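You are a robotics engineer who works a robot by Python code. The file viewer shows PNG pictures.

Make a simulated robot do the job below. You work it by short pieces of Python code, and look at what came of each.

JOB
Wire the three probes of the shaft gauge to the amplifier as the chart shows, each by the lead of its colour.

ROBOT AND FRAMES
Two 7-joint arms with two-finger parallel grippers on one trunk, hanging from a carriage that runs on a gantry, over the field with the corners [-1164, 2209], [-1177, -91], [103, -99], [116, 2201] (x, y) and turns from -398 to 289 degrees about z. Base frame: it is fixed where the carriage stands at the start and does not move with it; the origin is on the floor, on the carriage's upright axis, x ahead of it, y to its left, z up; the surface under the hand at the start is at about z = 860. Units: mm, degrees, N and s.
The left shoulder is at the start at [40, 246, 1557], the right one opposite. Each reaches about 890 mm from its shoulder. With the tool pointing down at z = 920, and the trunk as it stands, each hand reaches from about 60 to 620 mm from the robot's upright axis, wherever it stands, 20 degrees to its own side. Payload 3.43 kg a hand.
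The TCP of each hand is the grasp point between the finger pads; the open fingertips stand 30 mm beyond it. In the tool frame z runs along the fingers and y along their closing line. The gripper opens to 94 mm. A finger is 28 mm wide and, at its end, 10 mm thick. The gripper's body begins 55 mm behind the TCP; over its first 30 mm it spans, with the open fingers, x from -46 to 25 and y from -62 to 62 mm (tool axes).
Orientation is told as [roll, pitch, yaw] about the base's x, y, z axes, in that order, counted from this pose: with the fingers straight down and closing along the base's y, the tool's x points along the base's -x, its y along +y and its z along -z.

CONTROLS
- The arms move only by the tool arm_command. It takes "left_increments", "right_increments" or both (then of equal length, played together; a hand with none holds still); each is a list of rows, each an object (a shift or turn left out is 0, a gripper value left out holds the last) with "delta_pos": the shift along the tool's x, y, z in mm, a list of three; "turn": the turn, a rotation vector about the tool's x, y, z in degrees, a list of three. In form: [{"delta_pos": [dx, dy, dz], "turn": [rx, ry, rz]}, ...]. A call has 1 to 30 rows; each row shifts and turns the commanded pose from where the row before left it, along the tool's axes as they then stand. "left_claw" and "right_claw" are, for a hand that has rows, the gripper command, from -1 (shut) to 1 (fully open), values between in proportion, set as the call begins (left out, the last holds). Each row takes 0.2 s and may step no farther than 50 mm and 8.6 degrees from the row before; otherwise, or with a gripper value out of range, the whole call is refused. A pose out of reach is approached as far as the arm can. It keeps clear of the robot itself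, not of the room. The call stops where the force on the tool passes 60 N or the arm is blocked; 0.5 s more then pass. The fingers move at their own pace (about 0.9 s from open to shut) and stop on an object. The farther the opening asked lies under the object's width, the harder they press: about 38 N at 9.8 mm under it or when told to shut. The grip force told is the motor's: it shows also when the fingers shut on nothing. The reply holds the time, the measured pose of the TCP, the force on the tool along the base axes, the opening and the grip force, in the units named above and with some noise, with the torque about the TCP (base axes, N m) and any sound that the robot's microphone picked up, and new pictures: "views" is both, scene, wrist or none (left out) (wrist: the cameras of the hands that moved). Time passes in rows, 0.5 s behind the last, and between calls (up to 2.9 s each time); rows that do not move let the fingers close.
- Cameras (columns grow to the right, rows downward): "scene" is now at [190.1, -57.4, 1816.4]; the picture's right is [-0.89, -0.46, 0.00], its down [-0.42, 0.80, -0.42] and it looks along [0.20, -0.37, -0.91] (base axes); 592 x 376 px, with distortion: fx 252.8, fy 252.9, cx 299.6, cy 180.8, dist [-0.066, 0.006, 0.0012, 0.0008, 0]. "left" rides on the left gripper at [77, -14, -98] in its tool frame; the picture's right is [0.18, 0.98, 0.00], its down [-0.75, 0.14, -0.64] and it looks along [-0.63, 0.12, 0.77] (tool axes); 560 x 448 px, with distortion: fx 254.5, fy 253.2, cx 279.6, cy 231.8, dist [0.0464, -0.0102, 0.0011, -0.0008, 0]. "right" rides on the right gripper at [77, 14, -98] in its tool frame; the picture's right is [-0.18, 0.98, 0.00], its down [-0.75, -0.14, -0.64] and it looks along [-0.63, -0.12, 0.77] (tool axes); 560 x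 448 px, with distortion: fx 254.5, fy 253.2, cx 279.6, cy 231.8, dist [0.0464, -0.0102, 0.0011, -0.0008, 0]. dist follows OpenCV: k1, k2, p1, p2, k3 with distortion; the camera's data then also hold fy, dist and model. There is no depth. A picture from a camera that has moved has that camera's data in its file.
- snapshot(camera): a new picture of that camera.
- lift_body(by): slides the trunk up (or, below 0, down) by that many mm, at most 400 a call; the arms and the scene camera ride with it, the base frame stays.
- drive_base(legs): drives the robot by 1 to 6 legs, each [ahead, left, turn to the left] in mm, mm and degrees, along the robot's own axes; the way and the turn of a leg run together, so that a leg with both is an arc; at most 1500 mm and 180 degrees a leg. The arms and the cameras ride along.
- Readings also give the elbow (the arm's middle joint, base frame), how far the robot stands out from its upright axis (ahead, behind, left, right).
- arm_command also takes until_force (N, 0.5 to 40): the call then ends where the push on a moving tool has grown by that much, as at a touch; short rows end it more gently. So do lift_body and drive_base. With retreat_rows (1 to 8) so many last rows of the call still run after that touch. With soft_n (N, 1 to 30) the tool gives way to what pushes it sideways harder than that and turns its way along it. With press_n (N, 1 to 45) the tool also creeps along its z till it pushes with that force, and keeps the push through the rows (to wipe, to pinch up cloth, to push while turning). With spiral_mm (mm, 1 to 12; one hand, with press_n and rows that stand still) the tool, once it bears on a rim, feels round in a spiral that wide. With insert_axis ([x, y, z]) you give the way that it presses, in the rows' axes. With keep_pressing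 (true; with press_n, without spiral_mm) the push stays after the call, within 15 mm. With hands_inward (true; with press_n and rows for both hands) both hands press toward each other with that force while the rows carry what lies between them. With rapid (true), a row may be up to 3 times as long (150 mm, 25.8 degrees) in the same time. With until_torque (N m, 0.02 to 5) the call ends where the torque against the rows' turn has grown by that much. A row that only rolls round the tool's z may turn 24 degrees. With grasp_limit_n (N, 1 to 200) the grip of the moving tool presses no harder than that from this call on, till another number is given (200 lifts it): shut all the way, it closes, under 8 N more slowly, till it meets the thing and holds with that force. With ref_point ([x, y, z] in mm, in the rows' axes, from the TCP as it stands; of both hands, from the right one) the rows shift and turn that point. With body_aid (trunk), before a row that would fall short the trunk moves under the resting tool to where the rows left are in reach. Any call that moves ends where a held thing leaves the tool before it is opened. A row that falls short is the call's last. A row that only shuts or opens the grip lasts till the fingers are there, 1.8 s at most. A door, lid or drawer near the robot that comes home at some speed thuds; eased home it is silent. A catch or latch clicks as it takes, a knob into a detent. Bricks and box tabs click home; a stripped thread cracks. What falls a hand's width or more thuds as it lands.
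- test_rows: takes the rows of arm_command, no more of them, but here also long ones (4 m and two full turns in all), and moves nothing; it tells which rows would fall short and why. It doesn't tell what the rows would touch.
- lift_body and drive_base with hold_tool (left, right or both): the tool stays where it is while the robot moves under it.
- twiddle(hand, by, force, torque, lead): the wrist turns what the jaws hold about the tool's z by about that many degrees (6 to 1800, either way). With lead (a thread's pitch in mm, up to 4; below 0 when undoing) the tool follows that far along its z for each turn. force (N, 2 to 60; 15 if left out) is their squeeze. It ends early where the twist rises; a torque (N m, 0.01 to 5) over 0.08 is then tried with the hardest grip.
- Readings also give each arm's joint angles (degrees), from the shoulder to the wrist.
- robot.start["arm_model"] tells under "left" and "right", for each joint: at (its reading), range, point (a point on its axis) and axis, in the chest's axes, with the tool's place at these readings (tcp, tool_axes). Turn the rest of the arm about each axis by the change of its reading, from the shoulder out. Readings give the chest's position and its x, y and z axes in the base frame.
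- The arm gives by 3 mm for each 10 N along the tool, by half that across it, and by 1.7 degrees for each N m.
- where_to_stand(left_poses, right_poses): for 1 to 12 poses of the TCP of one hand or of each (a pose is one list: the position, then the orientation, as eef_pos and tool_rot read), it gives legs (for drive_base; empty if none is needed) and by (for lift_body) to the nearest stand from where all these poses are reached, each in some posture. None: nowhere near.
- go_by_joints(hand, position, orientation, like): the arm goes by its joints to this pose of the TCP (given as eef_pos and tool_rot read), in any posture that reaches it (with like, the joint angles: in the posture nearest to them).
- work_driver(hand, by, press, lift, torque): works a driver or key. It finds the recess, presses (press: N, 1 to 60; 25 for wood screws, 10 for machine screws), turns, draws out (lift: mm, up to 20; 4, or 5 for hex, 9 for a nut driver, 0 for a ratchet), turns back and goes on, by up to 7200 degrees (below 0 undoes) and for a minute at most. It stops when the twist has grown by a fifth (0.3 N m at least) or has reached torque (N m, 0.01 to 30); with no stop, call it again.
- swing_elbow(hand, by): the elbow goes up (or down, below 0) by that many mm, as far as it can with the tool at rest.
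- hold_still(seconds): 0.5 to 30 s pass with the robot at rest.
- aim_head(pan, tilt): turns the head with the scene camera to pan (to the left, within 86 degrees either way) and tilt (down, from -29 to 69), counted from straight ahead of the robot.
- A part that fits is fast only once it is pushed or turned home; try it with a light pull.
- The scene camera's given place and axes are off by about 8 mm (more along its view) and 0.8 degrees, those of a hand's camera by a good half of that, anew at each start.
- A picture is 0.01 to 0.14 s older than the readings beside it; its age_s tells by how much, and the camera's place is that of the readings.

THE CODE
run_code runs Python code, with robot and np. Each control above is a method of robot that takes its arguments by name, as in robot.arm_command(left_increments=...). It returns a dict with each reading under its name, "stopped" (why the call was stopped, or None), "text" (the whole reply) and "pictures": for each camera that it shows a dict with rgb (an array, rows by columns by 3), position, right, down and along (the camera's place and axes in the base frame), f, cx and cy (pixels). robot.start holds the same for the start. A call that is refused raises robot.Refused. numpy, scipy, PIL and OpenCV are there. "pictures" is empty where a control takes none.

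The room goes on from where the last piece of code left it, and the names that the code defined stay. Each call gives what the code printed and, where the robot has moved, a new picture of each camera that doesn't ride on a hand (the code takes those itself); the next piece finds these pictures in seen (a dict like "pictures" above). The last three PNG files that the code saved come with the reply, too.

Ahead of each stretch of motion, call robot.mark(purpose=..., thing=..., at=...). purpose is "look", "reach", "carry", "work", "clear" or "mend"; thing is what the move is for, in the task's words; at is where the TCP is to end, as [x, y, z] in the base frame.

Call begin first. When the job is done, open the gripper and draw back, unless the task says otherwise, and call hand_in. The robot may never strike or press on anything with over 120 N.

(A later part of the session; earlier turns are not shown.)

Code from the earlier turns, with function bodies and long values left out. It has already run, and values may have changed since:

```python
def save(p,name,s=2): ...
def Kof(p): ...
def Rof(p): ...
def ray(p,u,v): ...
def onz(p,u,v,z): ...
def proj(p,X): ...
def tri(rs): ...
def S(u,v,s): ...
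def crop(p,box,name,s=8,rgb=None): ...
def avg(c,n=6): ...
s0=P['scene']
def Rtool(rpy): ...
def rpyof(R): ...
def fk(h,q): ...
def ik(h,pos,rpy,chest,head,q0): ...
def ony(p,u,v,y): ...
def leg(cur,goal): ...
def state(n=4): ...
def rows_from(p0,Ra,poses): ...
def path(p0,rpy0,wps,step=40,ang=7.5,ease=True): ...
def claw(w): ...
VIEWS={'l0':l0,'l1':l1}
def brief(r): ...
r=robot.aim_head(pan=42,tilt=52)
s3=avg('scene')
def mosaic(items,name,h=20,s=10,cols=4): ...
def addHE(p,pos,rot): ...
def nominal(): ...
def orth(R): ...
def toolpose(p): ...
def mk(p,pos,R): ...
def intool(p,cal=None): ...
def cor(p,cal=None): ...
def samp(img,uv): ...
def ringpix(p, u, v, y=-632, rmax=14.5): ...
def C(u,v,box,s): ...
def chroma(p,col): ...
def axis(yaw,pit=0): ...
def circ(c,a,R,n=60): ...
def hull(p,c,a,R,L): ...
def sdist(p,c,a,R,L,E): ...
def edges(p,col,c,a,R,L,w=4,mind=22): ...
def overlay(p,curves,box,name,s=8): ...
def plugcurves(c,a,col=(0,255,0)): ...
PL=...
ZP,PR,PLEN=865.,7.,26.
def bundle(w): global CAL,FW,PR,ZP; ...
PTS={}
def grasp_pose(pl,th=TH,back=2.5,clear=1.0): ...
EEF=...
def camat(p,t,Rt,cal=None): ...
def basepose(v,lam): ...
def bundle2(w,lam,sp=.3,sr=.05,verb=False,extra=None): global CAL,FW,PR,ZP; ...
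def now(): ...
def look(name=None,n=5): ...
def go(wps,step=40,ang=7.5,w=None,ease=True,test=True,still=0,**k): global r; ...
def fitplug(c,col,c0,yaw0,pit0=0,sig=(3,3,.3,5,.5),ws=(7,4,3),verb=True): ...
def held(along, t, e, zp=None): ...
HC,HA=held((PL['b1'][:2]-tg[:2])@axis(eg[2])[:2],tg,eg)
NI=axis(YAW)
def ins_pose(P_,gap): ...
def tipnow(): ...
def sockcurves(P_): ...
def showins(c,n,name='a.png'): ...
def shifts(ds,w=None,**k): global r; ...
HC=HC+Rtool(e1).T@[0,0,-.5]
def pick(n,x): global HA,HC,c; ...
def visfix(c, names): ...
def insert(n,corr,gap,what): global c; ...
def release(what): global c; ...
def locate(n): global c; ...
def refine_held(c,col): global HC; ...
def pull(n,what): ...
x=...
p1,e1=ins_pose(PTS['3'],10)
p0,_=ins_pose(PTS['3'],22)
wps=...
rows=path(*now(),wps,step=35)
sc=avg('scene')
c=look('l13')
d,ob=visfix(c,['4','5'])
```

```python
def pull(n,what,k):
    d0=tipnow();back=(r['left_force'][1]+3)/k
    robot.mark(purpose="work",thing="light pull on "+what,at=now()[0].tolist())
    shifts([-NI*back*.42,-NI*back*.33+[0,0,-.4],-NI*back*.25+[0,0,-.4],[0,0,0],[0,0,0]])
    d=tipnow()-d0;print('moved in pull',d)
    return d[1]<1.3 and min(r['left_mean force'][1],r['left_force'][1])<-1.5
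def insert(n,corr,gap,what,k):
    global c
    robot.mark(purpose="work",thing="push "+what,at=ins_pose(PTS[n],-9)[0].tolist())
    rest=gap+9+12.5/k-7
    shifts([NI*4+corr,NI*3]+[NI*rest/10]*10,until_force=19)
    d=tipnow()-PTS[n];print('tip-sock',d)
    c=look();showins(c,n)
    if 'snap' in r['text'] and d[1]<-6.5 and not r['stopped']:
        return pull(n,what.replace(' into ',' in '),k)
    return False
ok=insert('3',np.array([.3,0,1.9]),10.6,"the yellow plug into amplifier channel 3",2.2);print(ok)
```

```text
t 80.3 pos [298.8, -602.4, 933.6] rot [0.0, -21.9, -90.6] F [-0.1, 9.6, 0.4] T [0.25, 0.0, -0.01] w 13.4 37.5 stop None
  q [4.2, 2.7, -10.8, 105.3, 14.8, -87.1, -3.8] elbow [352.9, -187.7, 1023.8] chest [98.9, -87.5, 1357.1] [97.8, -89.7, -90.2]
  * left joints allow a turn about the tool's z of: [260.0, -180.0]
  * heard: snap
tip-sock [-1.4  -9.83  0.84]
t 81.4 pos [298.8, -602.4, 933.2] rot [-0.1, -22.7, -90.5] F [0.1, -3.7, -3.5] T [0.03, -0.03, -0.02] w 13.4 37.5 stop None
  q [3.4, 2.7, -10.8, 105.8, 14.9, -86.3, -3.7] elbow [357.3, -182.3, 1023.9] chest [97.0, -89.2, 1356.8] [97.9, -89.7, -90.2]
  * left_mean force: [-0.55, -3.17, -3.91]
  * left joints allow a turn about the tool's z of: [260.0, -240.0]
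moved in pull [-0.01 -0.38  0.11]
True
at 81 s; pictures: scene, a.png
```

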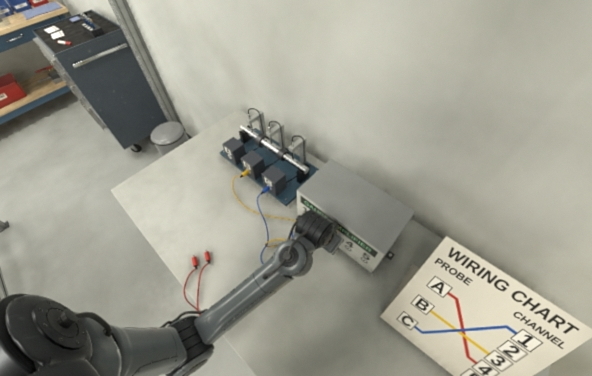

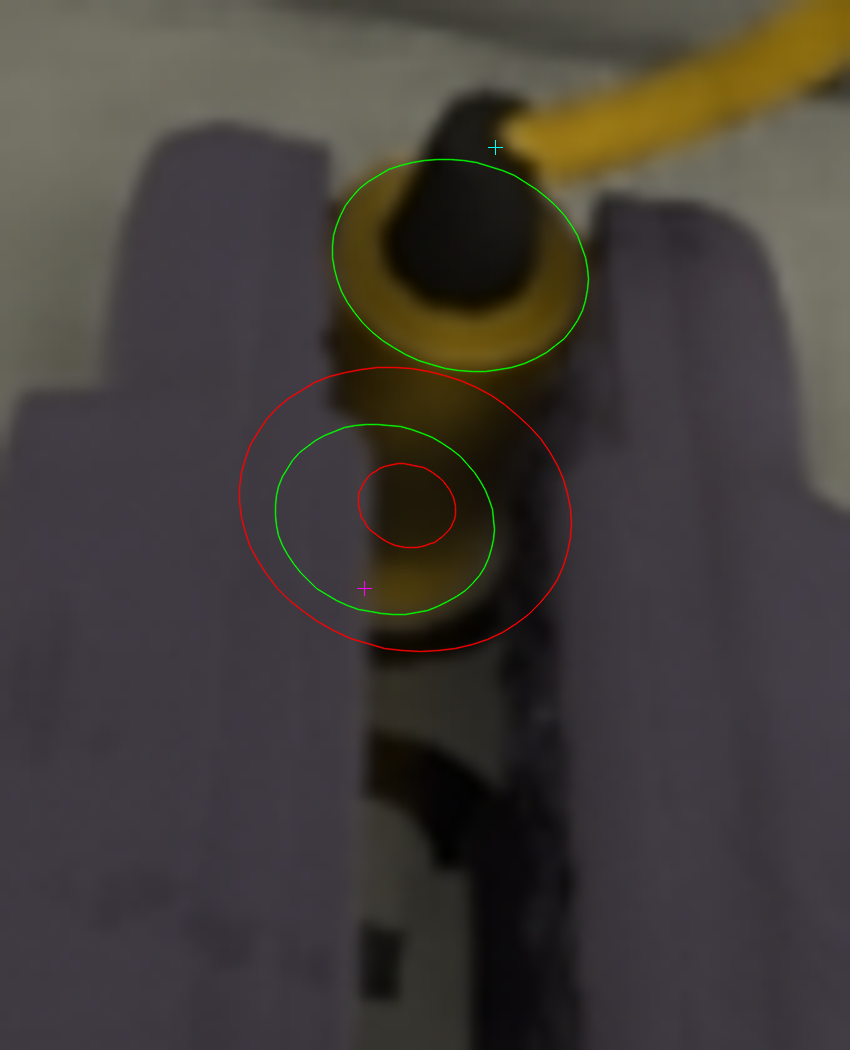

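```python
release("yellow plug in amplifier channel 3")
g,ge=grasp_pose(PL['r1'],clear=1.2);t,e=now()
pre=g-axis(ge[2])*6+[0,0,22]
for name,wps in dict(over=[(t+[0,18,42],e),([380,-470,1030],[0,-23,-65]),([510,-345,1000],[0,-23,-32]),(pre,ge)],
   round=[(t+[0,18,42],e),([335,-450,985],[0,-23,-70]),([440,-335,945],[0,-23,-40]),(pre,ge)]).items():
    print(name,robot.test_rows(left_increments=path(t,e,wps))['text'])
c12=camat(VIEWS['l12'],EEF['l12'][0],Rtool(EEF['l12'][1]))
save(c,'b.png')
sc=avg('scene');crop(sc,(170,140,370,320),'c.png',5)
```

```text
t 82.4 pos [299.2, -602.2, 933.3] rot [-0.1, -22.7, -90.5] F [-0.2, 0.3, 0.1] T [-0.02, 0.0, 0.0] w 31.4 0.2 stop None
  q [3.4, 2.7, -10.8, 105.8, 14.8, -86.3, -3.8] elbow [357.3, -182.3, 1023.9] chest [97.1, -88.9, 1356.8] [97.8, -89.6, -90.2]
  * left joints allow a turn about the tool's z of: [260.0, -240.0]
over left hand would fall short: row 10 (row 10: joint 4, 5 at its end (1 is at the shoulder); short by 35.0 mm and 6.0 degrees; another posture of the arm reaches the last pose; with body_aid the robot looks for a place from which the rows are in reach)
round every row is in reach
at 82 s; pictures: scene, a.png, b.png, c.png
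```

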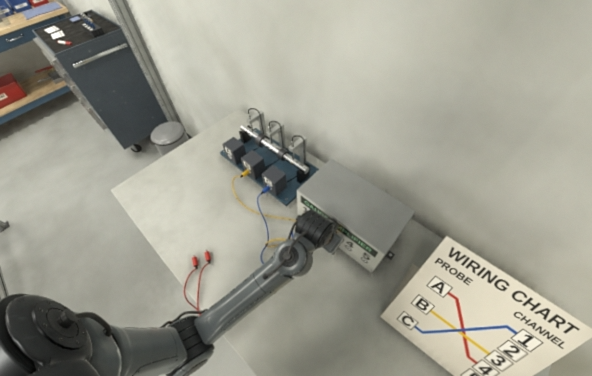

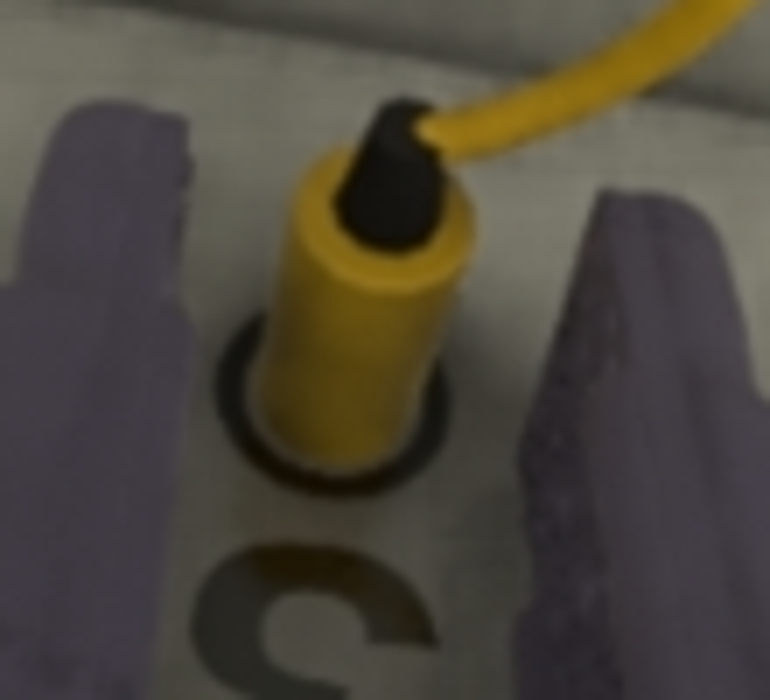

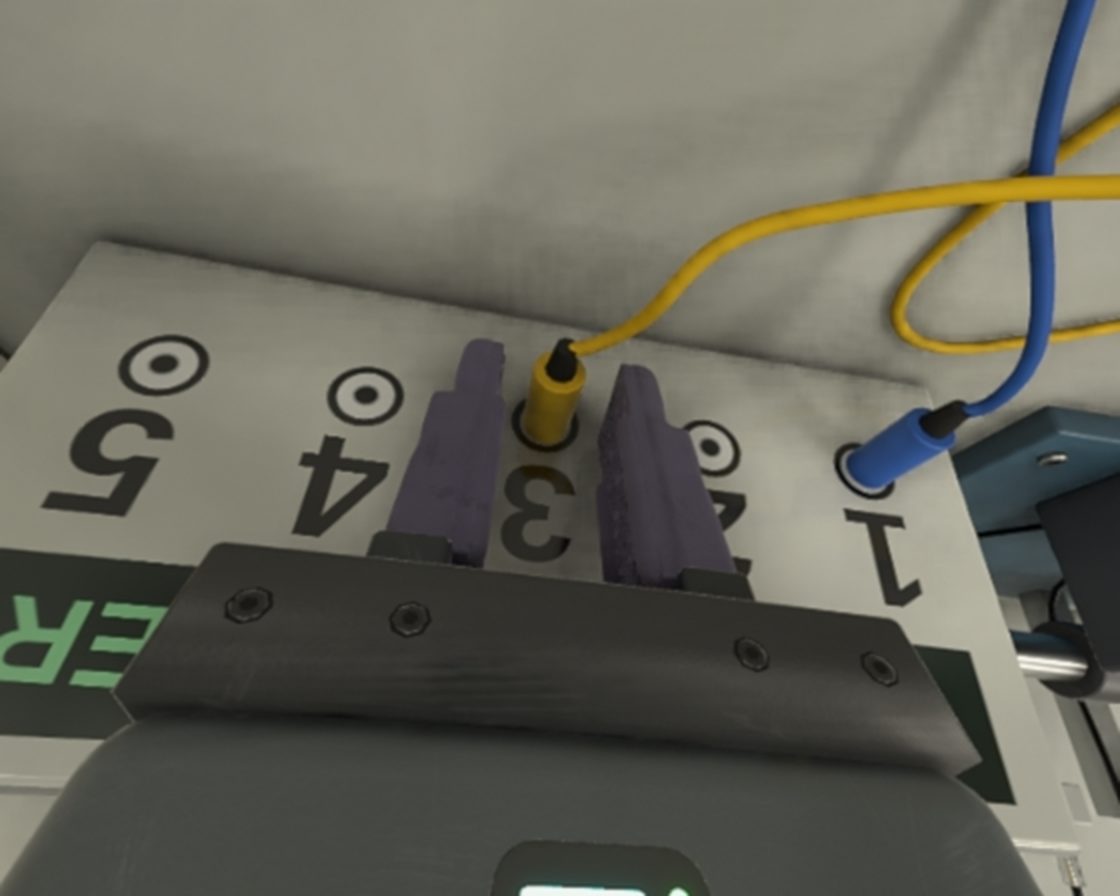

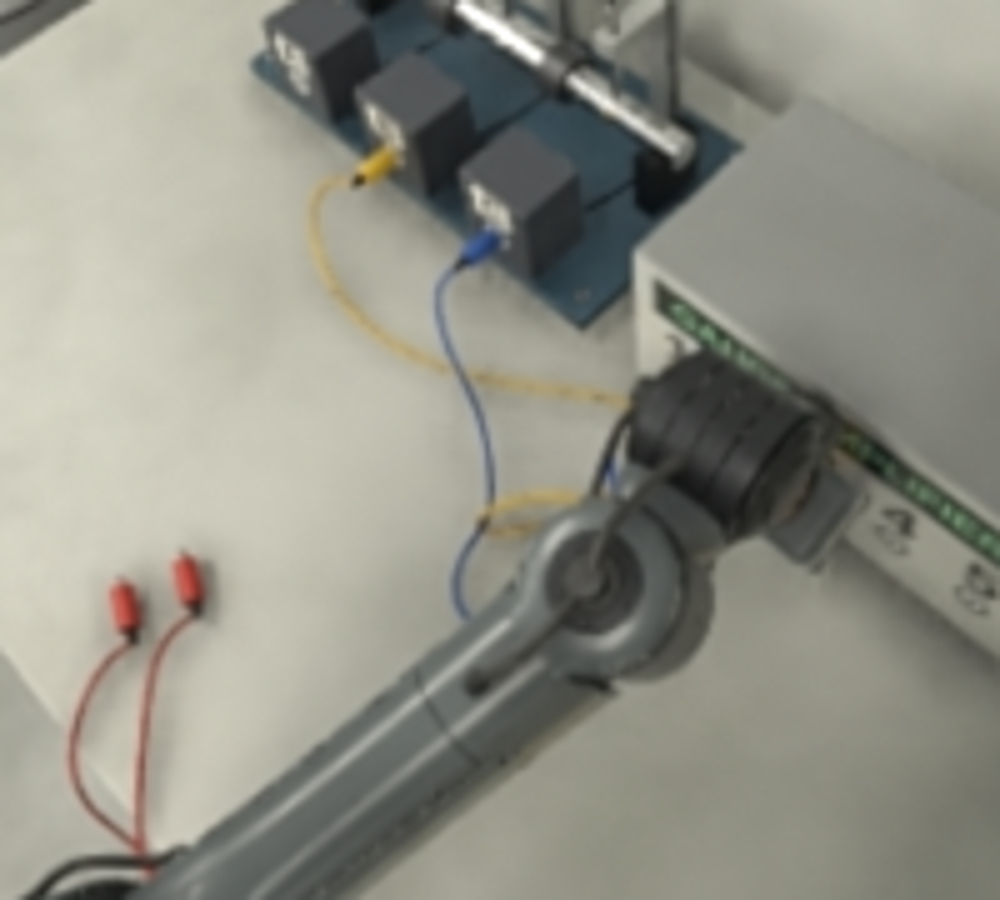

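```python
sc3=sc
robot.mark(purpose="reach",thing="red lead's first plug",at=g.tolist())
go([(t+[0,18,42],e),([345,-470,985],[0,-23,-62])],still=1)
c=look('l14');save(c,'a.png')
sc=avg('scene');crop(sc,(170,140,370,320),'c.png',5)
```

```text
t 84.7 pos [344.8, -470.1, 982.6] rot [0.0, -23.2, -62.1] F [0.4, 0.4, 0.3] T [0.03, -0.01, 0.03] w 31.4 0.0 stop None
  q [-6.2, 33.5, -28.4, 132.4, 26.0, -100.2, 40.9] elbow [519.4, -129.2, 1066.0] chest [97.2, -88.9, 1356.3] [97.8, -89.6, -90.2]
  * left joints allow a turn about the tool's z of: [240.0, -140.0]
  err [-0.2 -0.1 -2.4] [ 0.  -0.2 -0.1]
at 85 s; pictures: scene, a.png, c.png
```

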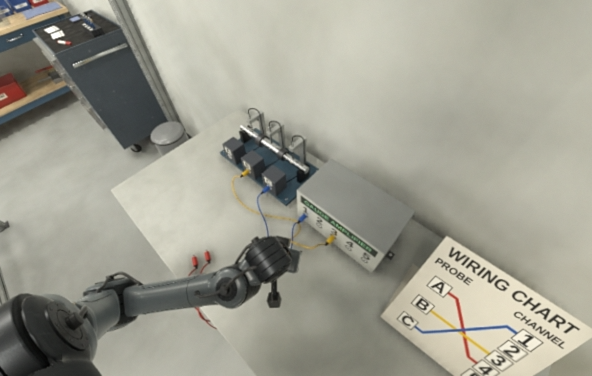

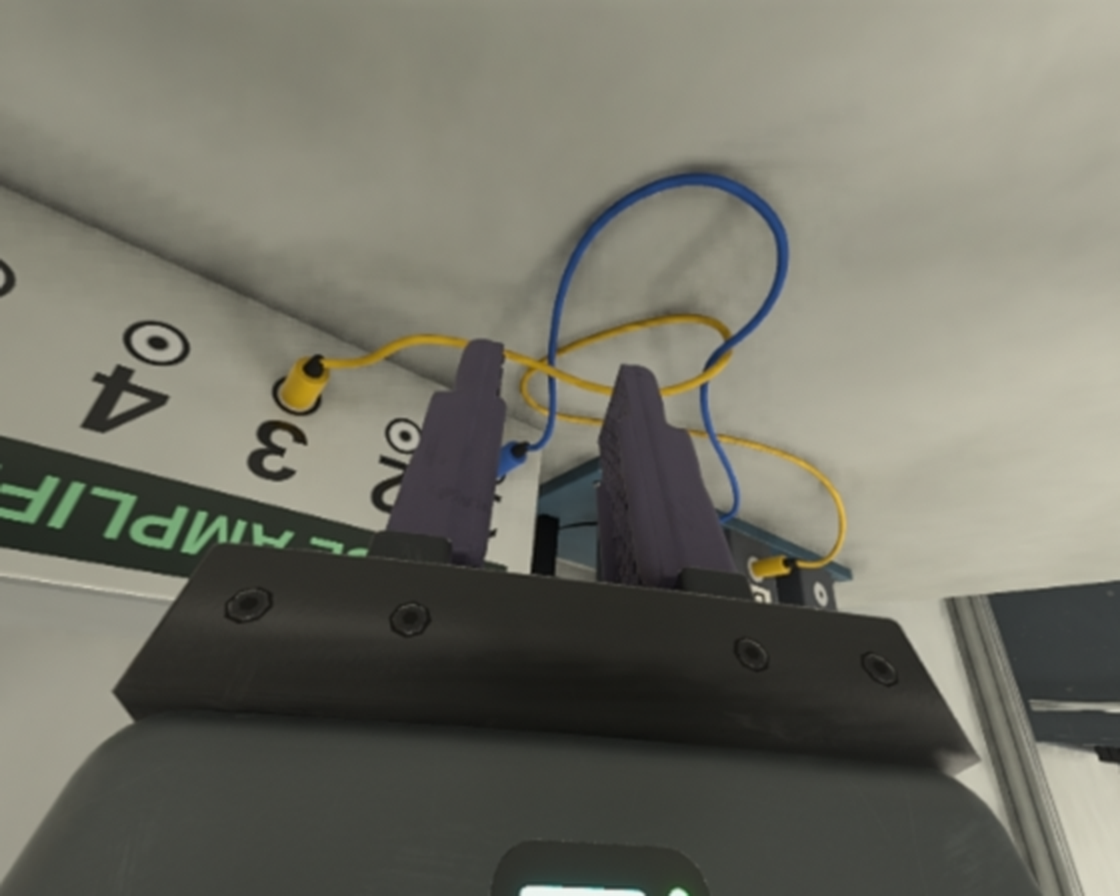

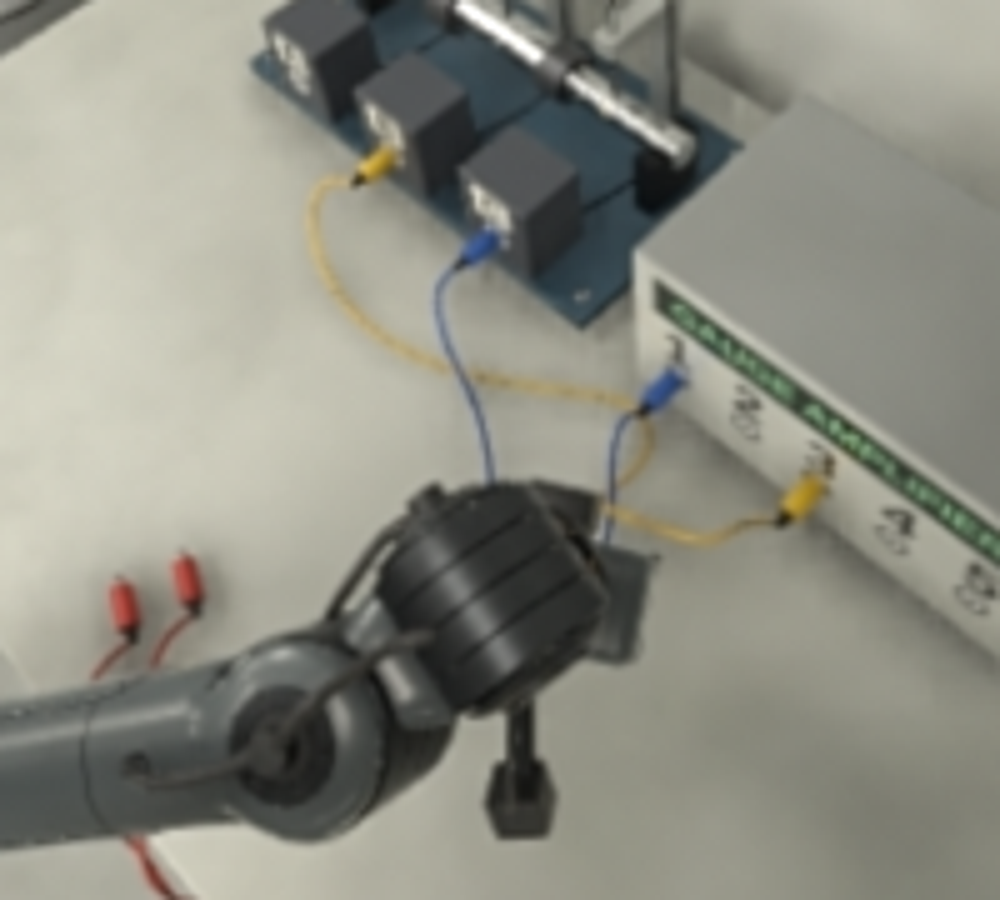

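```python
print('crossing',tri([ray(c,*S(729,350,2)),ray(sc3,*C(484,520,(170,140),5))]),'loop end',onz(c,*S(730,185,2),865))
t,e=now()
for name,wps in dict(mid=[([450,-395,965],[0,-23,-42]),(pre+[-14,4,16],ge+[0,0,-2]),(pre,ge)],far=[([470,-420,970],[0,-23,-42]),(pre+[-6,-8,20],ge+[0,0,-2]),(pre,ge)]).items():
    print(name,robot.test_rows(left_increments=path(t,e,wps+[(g,ge)]))['text'])
# red cord length from the first pictures
print(tri([ray(s0,*S(828,700,3)),ray(s3,*S(647,984,3))]))
```

```text
crossing (array([ 455.11, -490.57,  873.18]), [np.float64(2.341422838576256), np.float64(2.3414228385766007)]) loop end [ 390.47 -440.62  865.  ]
mid every row is in reach
far every row is in reach
(array([ 390.88, -222.6 ,  818.02]), [np.float64(8.649818482717423), np.float64(8.64981848271757)])
at 85 s; pictures: scene
```

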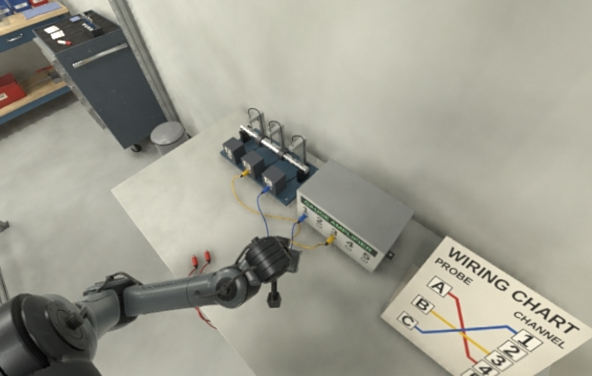

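```python
go([([450,-400,965],[0,-23,-42]),(pre+[-12,-4,16],ge+[0,0,-2]),(pre,ge)],still=1)
x=locate('r1')
```

```text
t 86.9 pos [539.1, -328.1, 915.9] rot [0.1, -22.9, -23.3] F [-0.6, 0.0, -0.2] T [-0.01, 0.0, -0.02] w 31.4 0.2 stop None
  q [-38.4, 20.1, 4.8, 131.5, 50.9, -85.5, 26.0] elbow [462.9, 40.3, 1091.2] chest [97.1, -88.7, 1356.3] [97.9, -89.6, -90.2]
  * left joints allow a turn about the tool's z of: [270.0, -160.0]
  err [ 0.8  -0.14 -0.39] [0.1  0.1  0.38]
plug [ 554.49 -336.47  867.28  -24.08   -0.19] n 95 res 0.07 0.18
at 87 s; pictures: scene, b.png, c.png
```

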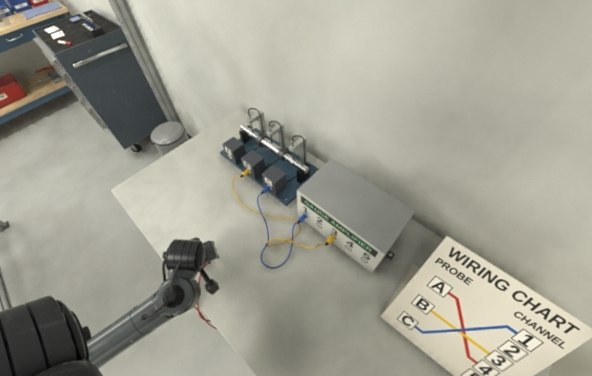

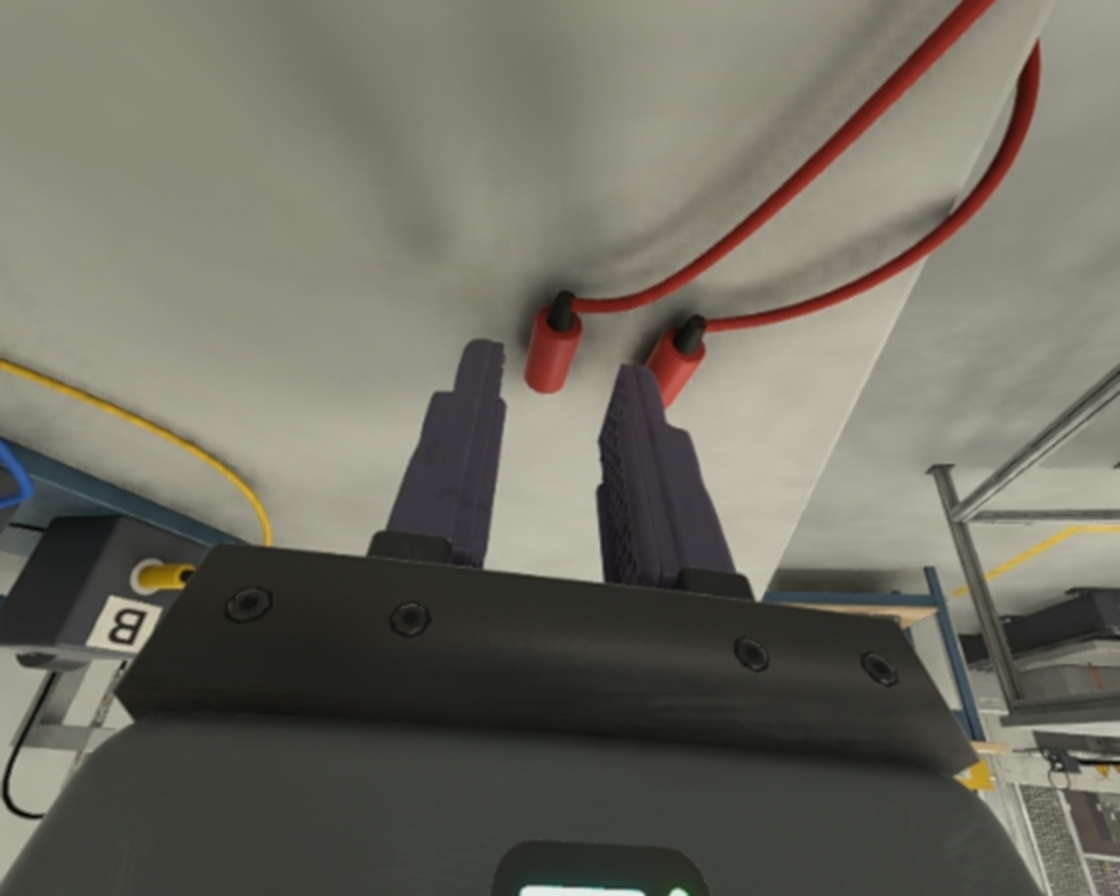

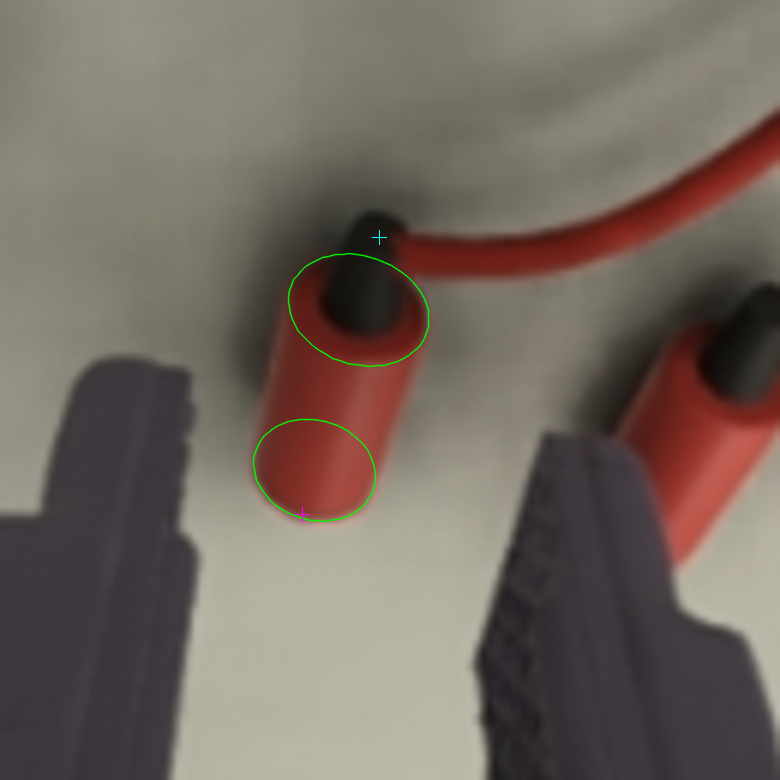

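```python
pick('r1',x);refine_held(c,'r');print(HC)
overlay(intool(c),plugcurves(HC,HA),(230,140,330,250),'a.png',7)
PTS['4']=PTS['4']+[-.6,-.3,.2];PTS['5']=PTS['5']+[-.6,-.3,.2]
p1,e1=ins_pose(PTS['4'],10);p0,_=ins_pose(PTS['4'],22)
wps=[([528,-345,935],[0,-23,-28]),([400,-420,960],[0,-23,-58]),([275,-520,955],[0,-23,-86]),(p0+[0,0,3],e1),(p1,e1)]
rows=path(*now(),wps,step=26);print(len(rows),robot.test_rows(left_increments=rows)['text'])
```

```text
t 88.4 pos [542.8, -329.1, 896.6] rot [0.1, -22.7, -24.3] F [1.0, 0.7, 0.2] T [0.0, -0.01, -0.04] w 31.4 0.0 stop None
  q [-35.9, 11.1, 8.7, 128.1, 47.9, -80.9, 18.5] elbow [416.1, 33.5, 1072.0] chest [97.1, -88.8, 1356.3] [97.9, -89.6, -90.2]
  * left joints allow a turn about the tool's z of: [310.0, -190.0]
  err [0.23 2.04 2.31] [ 0.1   0.3  -0.22]
plug [ 556.01 -336.26  867.39  -24.14    0.01] n 96 res 0.15 0.15
left to go [ 1.29 -1.82 -2.31]
t 89.3 pos [543.8, -330.6, 893.5] rot [0.1, -22.7, -24.3] F [-0.7, 0.7, -0.2] T [0.0, 0.02, -0.01] w 13.1 38.2 stop None
  q [-35.4, 10.5, 9.0, 127.5, 47.6, -80.6, 18.2] elbow [413.9, 35.8, 1070.5] chest [97.1, -88.8, 1356.3] [97.8, -89.6, -90.2]
  * left_mean force: [-0.35, 0.16, 0.04]
  * left joints allow a turn about the tool's z of: [350.0, -190.0]
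held [-2.12  0.   29.81] [-0.92  0.    0.39]
rim shift -0.03818871881670948 6
rim shift -0.008094872694588397 6
[-2.16  0.   29.79]
18 every row is in reach
at 89 s; pictures: scene, a.png
```

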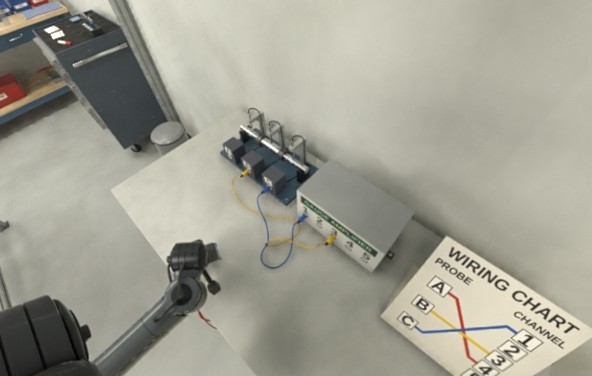

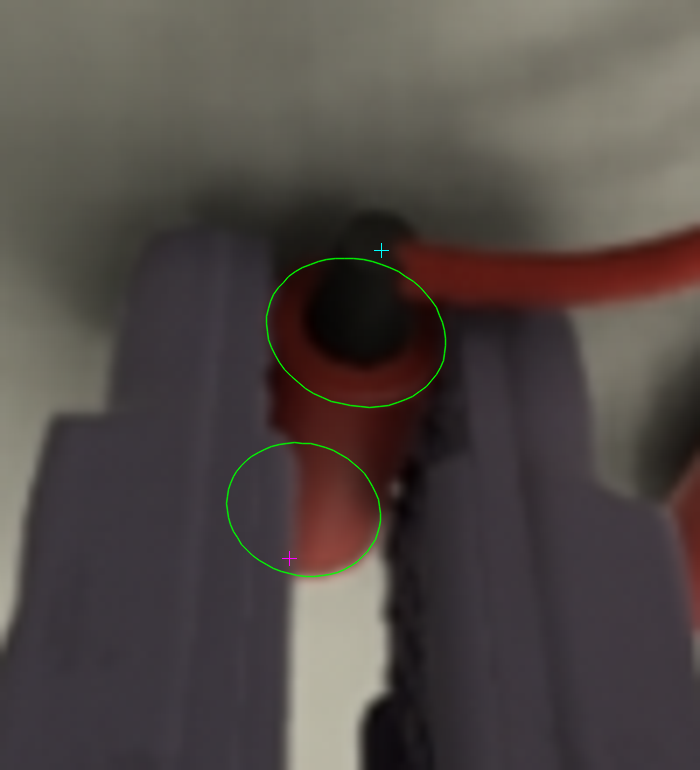

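```python
robot.mark(purpose="carry",thing="red lead's first plug to amplifier channel 4",at=p1.tolist())
go(wps,step=23,still=1)
c=look('l15');d,ob=visfix(c,['5']);print('tip-sock',tipnow()+d-PTS['4'])
showins(c,'4');overlay(c,sum([sockcurves(PTS[n]) for n in '2345'],[]),(0,0,560,330),'b.png',2)
sc=avg('scene');crop(sc,(160,170,380,376),'c.png',5)
```

```text
t 93.9 pos [243.3, -580.7, 934.2] rot [0.1, -22.7, -90.5] F [-0.2, -0.7, -0.3] T [0.01, 0.03, -0.02] w 13.1 38.0 stop None
  q [4.4, 8.0, -24.5, 107.8, 18.3, -87.8, 7.3] elbow [376.0, -186.3, 1024.1] chest [97.2, -88.7, 1356.6] [97.9, -89.6, -90.2]
  * left joints allow a turn about the tool's z of: [260.0, -220.0]
  err [-0.49  1.33  2.28] [ 0.1  -0.   -0.15]
seen [('5', array([-0.13, -0.81]))] fix [ 0.13 -0.25  0.39]
tip-sock [-0.33 11.08  2.67]
at 95 s; pictures: scene, a.png, b.png, c.png
```

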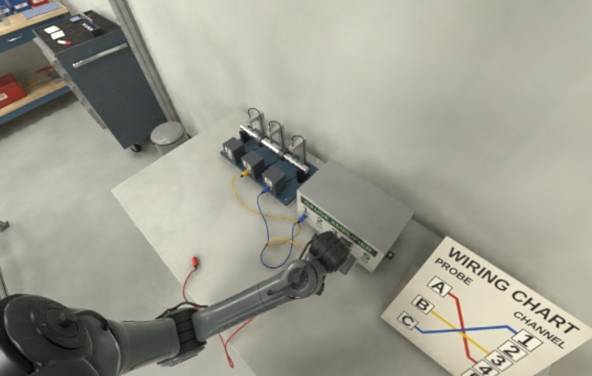

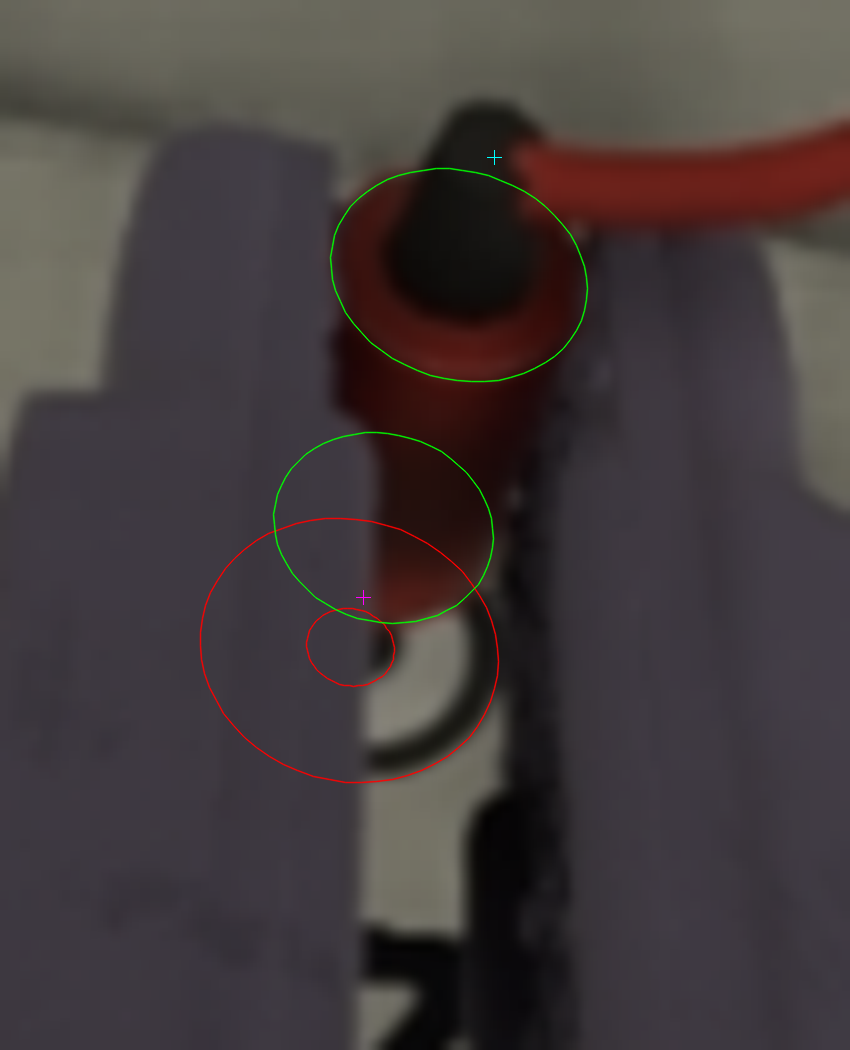

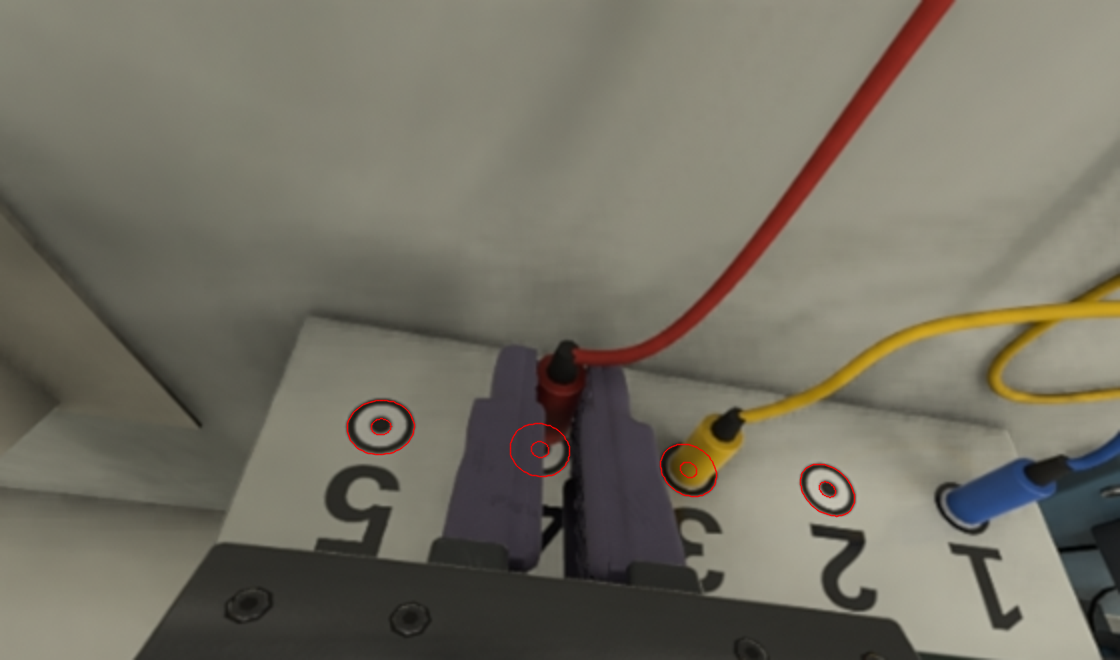

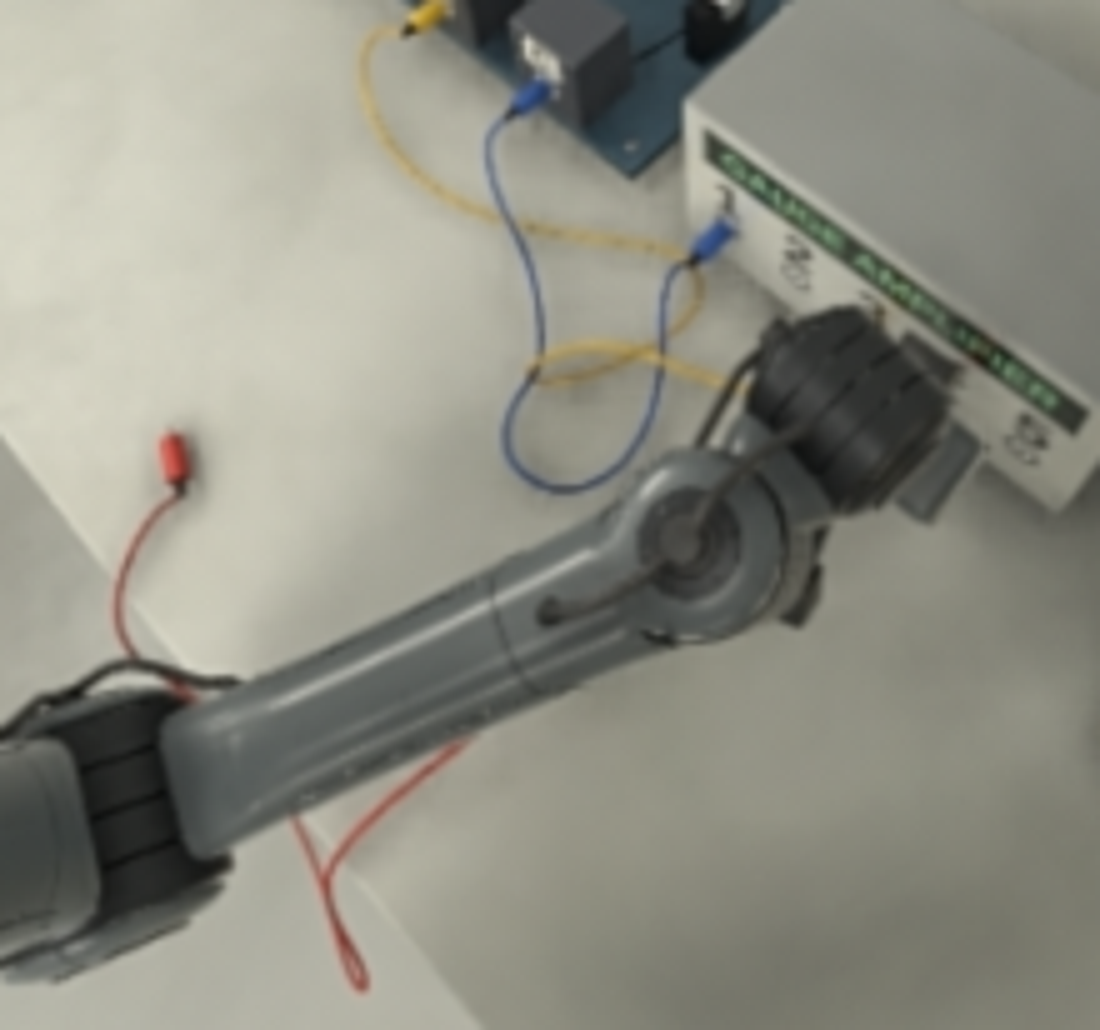

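```python
d,ob=visfix(c,['5','2']);print('tip-sock',tipnow()+d-PTS['4'])
ok=insert('4',np.array([.5,0,-2.4]),11.0,"the red plug into amplifier channel 4",2.2);print(ok)
```

```text
seen [('5', array([-0.13, -0.81])), ('2', array([ 0.31, -0.32]))] fix [ 0.04 -0.42  0.21]
tip-sock [-0.41 10.91  2.49]
t 97.4 pos [244.1, -601.6, 930.7] rot [0.4, -22.1, -90.4] F [2.0, 11.6, 4.6] T [0.13, -0.09, 0.09] w 13.1 37.9 stop None
  q [7.4, 5.7, -22.5, 103.1, 17.2, -87.2, 6.1] elbow [365.5, -204.6, 1024.9] chest [98.8, -88.2, 1356.7] [97.8, -89.6, -90.2]
  * left joints allow a turn about the tool's z of: [310.0, -140.0]
  * heard: snap
tip-sock [ 0.61 -9.29 -1.6 ]
t 98.5 pos [244.0, -601.2, 930.3] rot [0.2, -22.8, -90.4] F [1.9, -1.6, 1.4] T [-0.08, -0.09, 0.08] w 13.1 38.1 stop None
  q [6.7, 6.2, -23.1, 103.7, 17.5, -86.5, 6.5] elbow [367.8, -199.8, 1028.3] chest [98.6, -90.2, 1357.1] [97.8, -89.7, -90.2]
  * left_mean force: [2.26, -2.35, 0.89]
  * left joints allow a turn about the tool's z of: [310.0, -150.0]
moved in pull [-0.24  0.07  0.05]
True
at 99 s; pictures: scene, a.png
```

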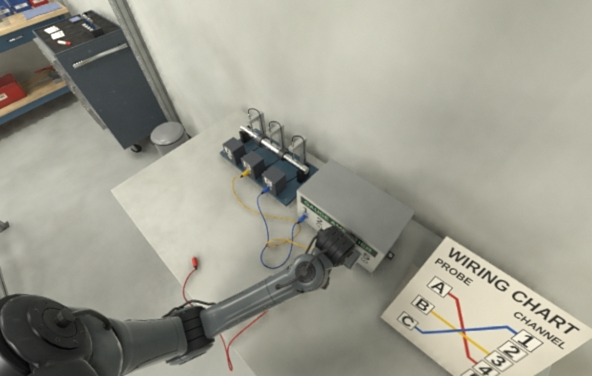

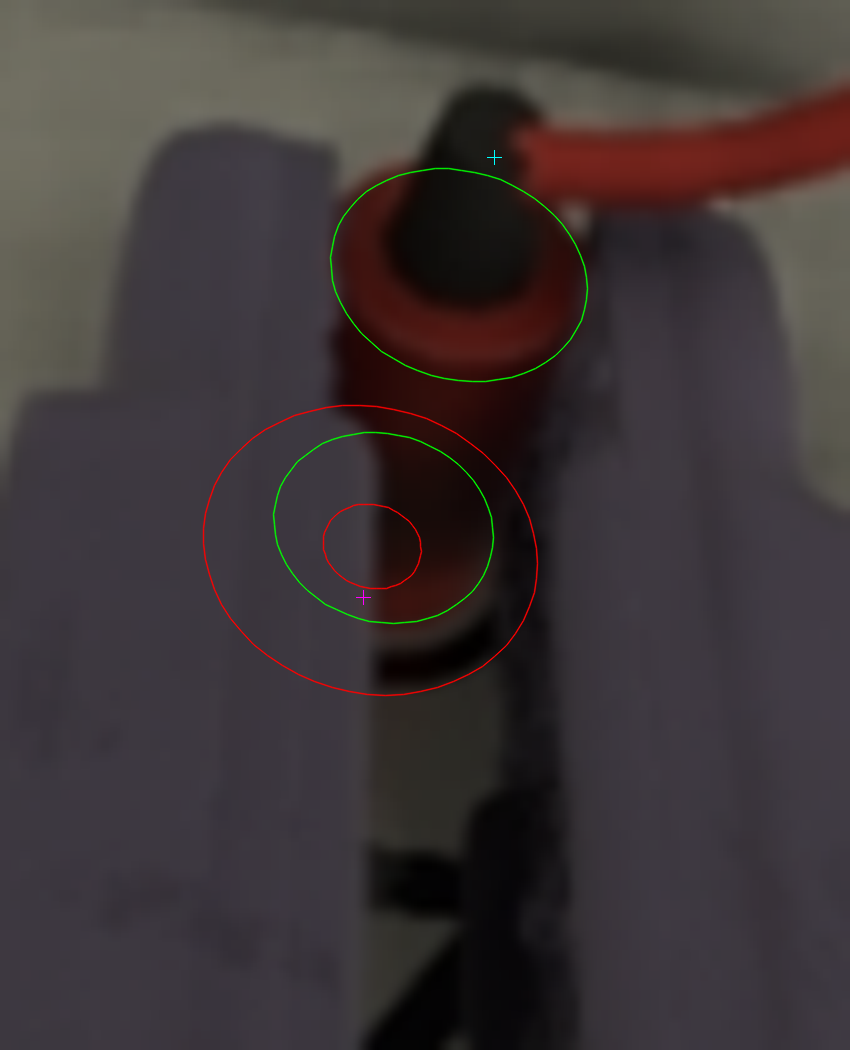

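```python
release("red plug in amplifier channel 4")
g,ge=grasp_pose(PL['r2'],clear=1.2);t,e=now();pre=g-axis(ge[2])*6+[0,0,22]
print('scene check',proj(s3,np.r_[PL['r2'][:2],ZP]),C(174,460,(160,170),5),S(585,784,3))
robot.mark(purpose="reach",thing="red lead's second plug",at=g.tolist())
go([(t+[0,12,42],e),([340,-480,980],[0,-23,-68]),([475,-385,960],[0,-23,-40]),(pre+[-10,-6,15],ge+[0,0,-2]),(pre,ge)],still=1)
x=locate('r2')
```

```text
t 99.6 pos [241.9, -602.5, 928.8] rot [0.2, -22.8, -90.4] F [-0.2, 0.0, -0.6] T [-0.03, 0.01, -0.01] w 31.0 0.0 stop None
  q [6.8, 6.1, -23.2, 103.4, 17.5, -86.2, 6.6] elbow [367.5, -201.2, 1025.5] chest [98.2, -89.8, 1357.1] [97.8, -89.6, -90.2]
  * left joints allow a turn about the tool's z of: [310.0, -150.0]
scene check [[195.67 263.8 ]] (194.4, 261.6) (194.66666666666666, 261.0)
t 103.0 pos [555.8, -289.4, 915.5] rot [-0.1, -22.8, -24.3] F [0.0, 0.7, -0.4] T [0.01, -0.03, -0.01] w 31.0 0.1 stop None
  q [-36.4, -1.0, 17.6, 133.2, 53.2, -79.5, -1.3] elbow [349.8, 44.6, 1069.4] chest [98.3, -89.7, 1357.2] [97.9, -89.6, -90.2]
  * left joints allow a turn about the tool's z of: [290.0, -210.0]
  err [ 1.56  2.03 -0.79] [-0.1   0.2  -0.05]
plug [ 569.73 -297.24  867.59  -25.1    -0.11] n 96 res 0.09 0.15
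at 103 s; pictures: scene, a.png, b.png, c.png
```

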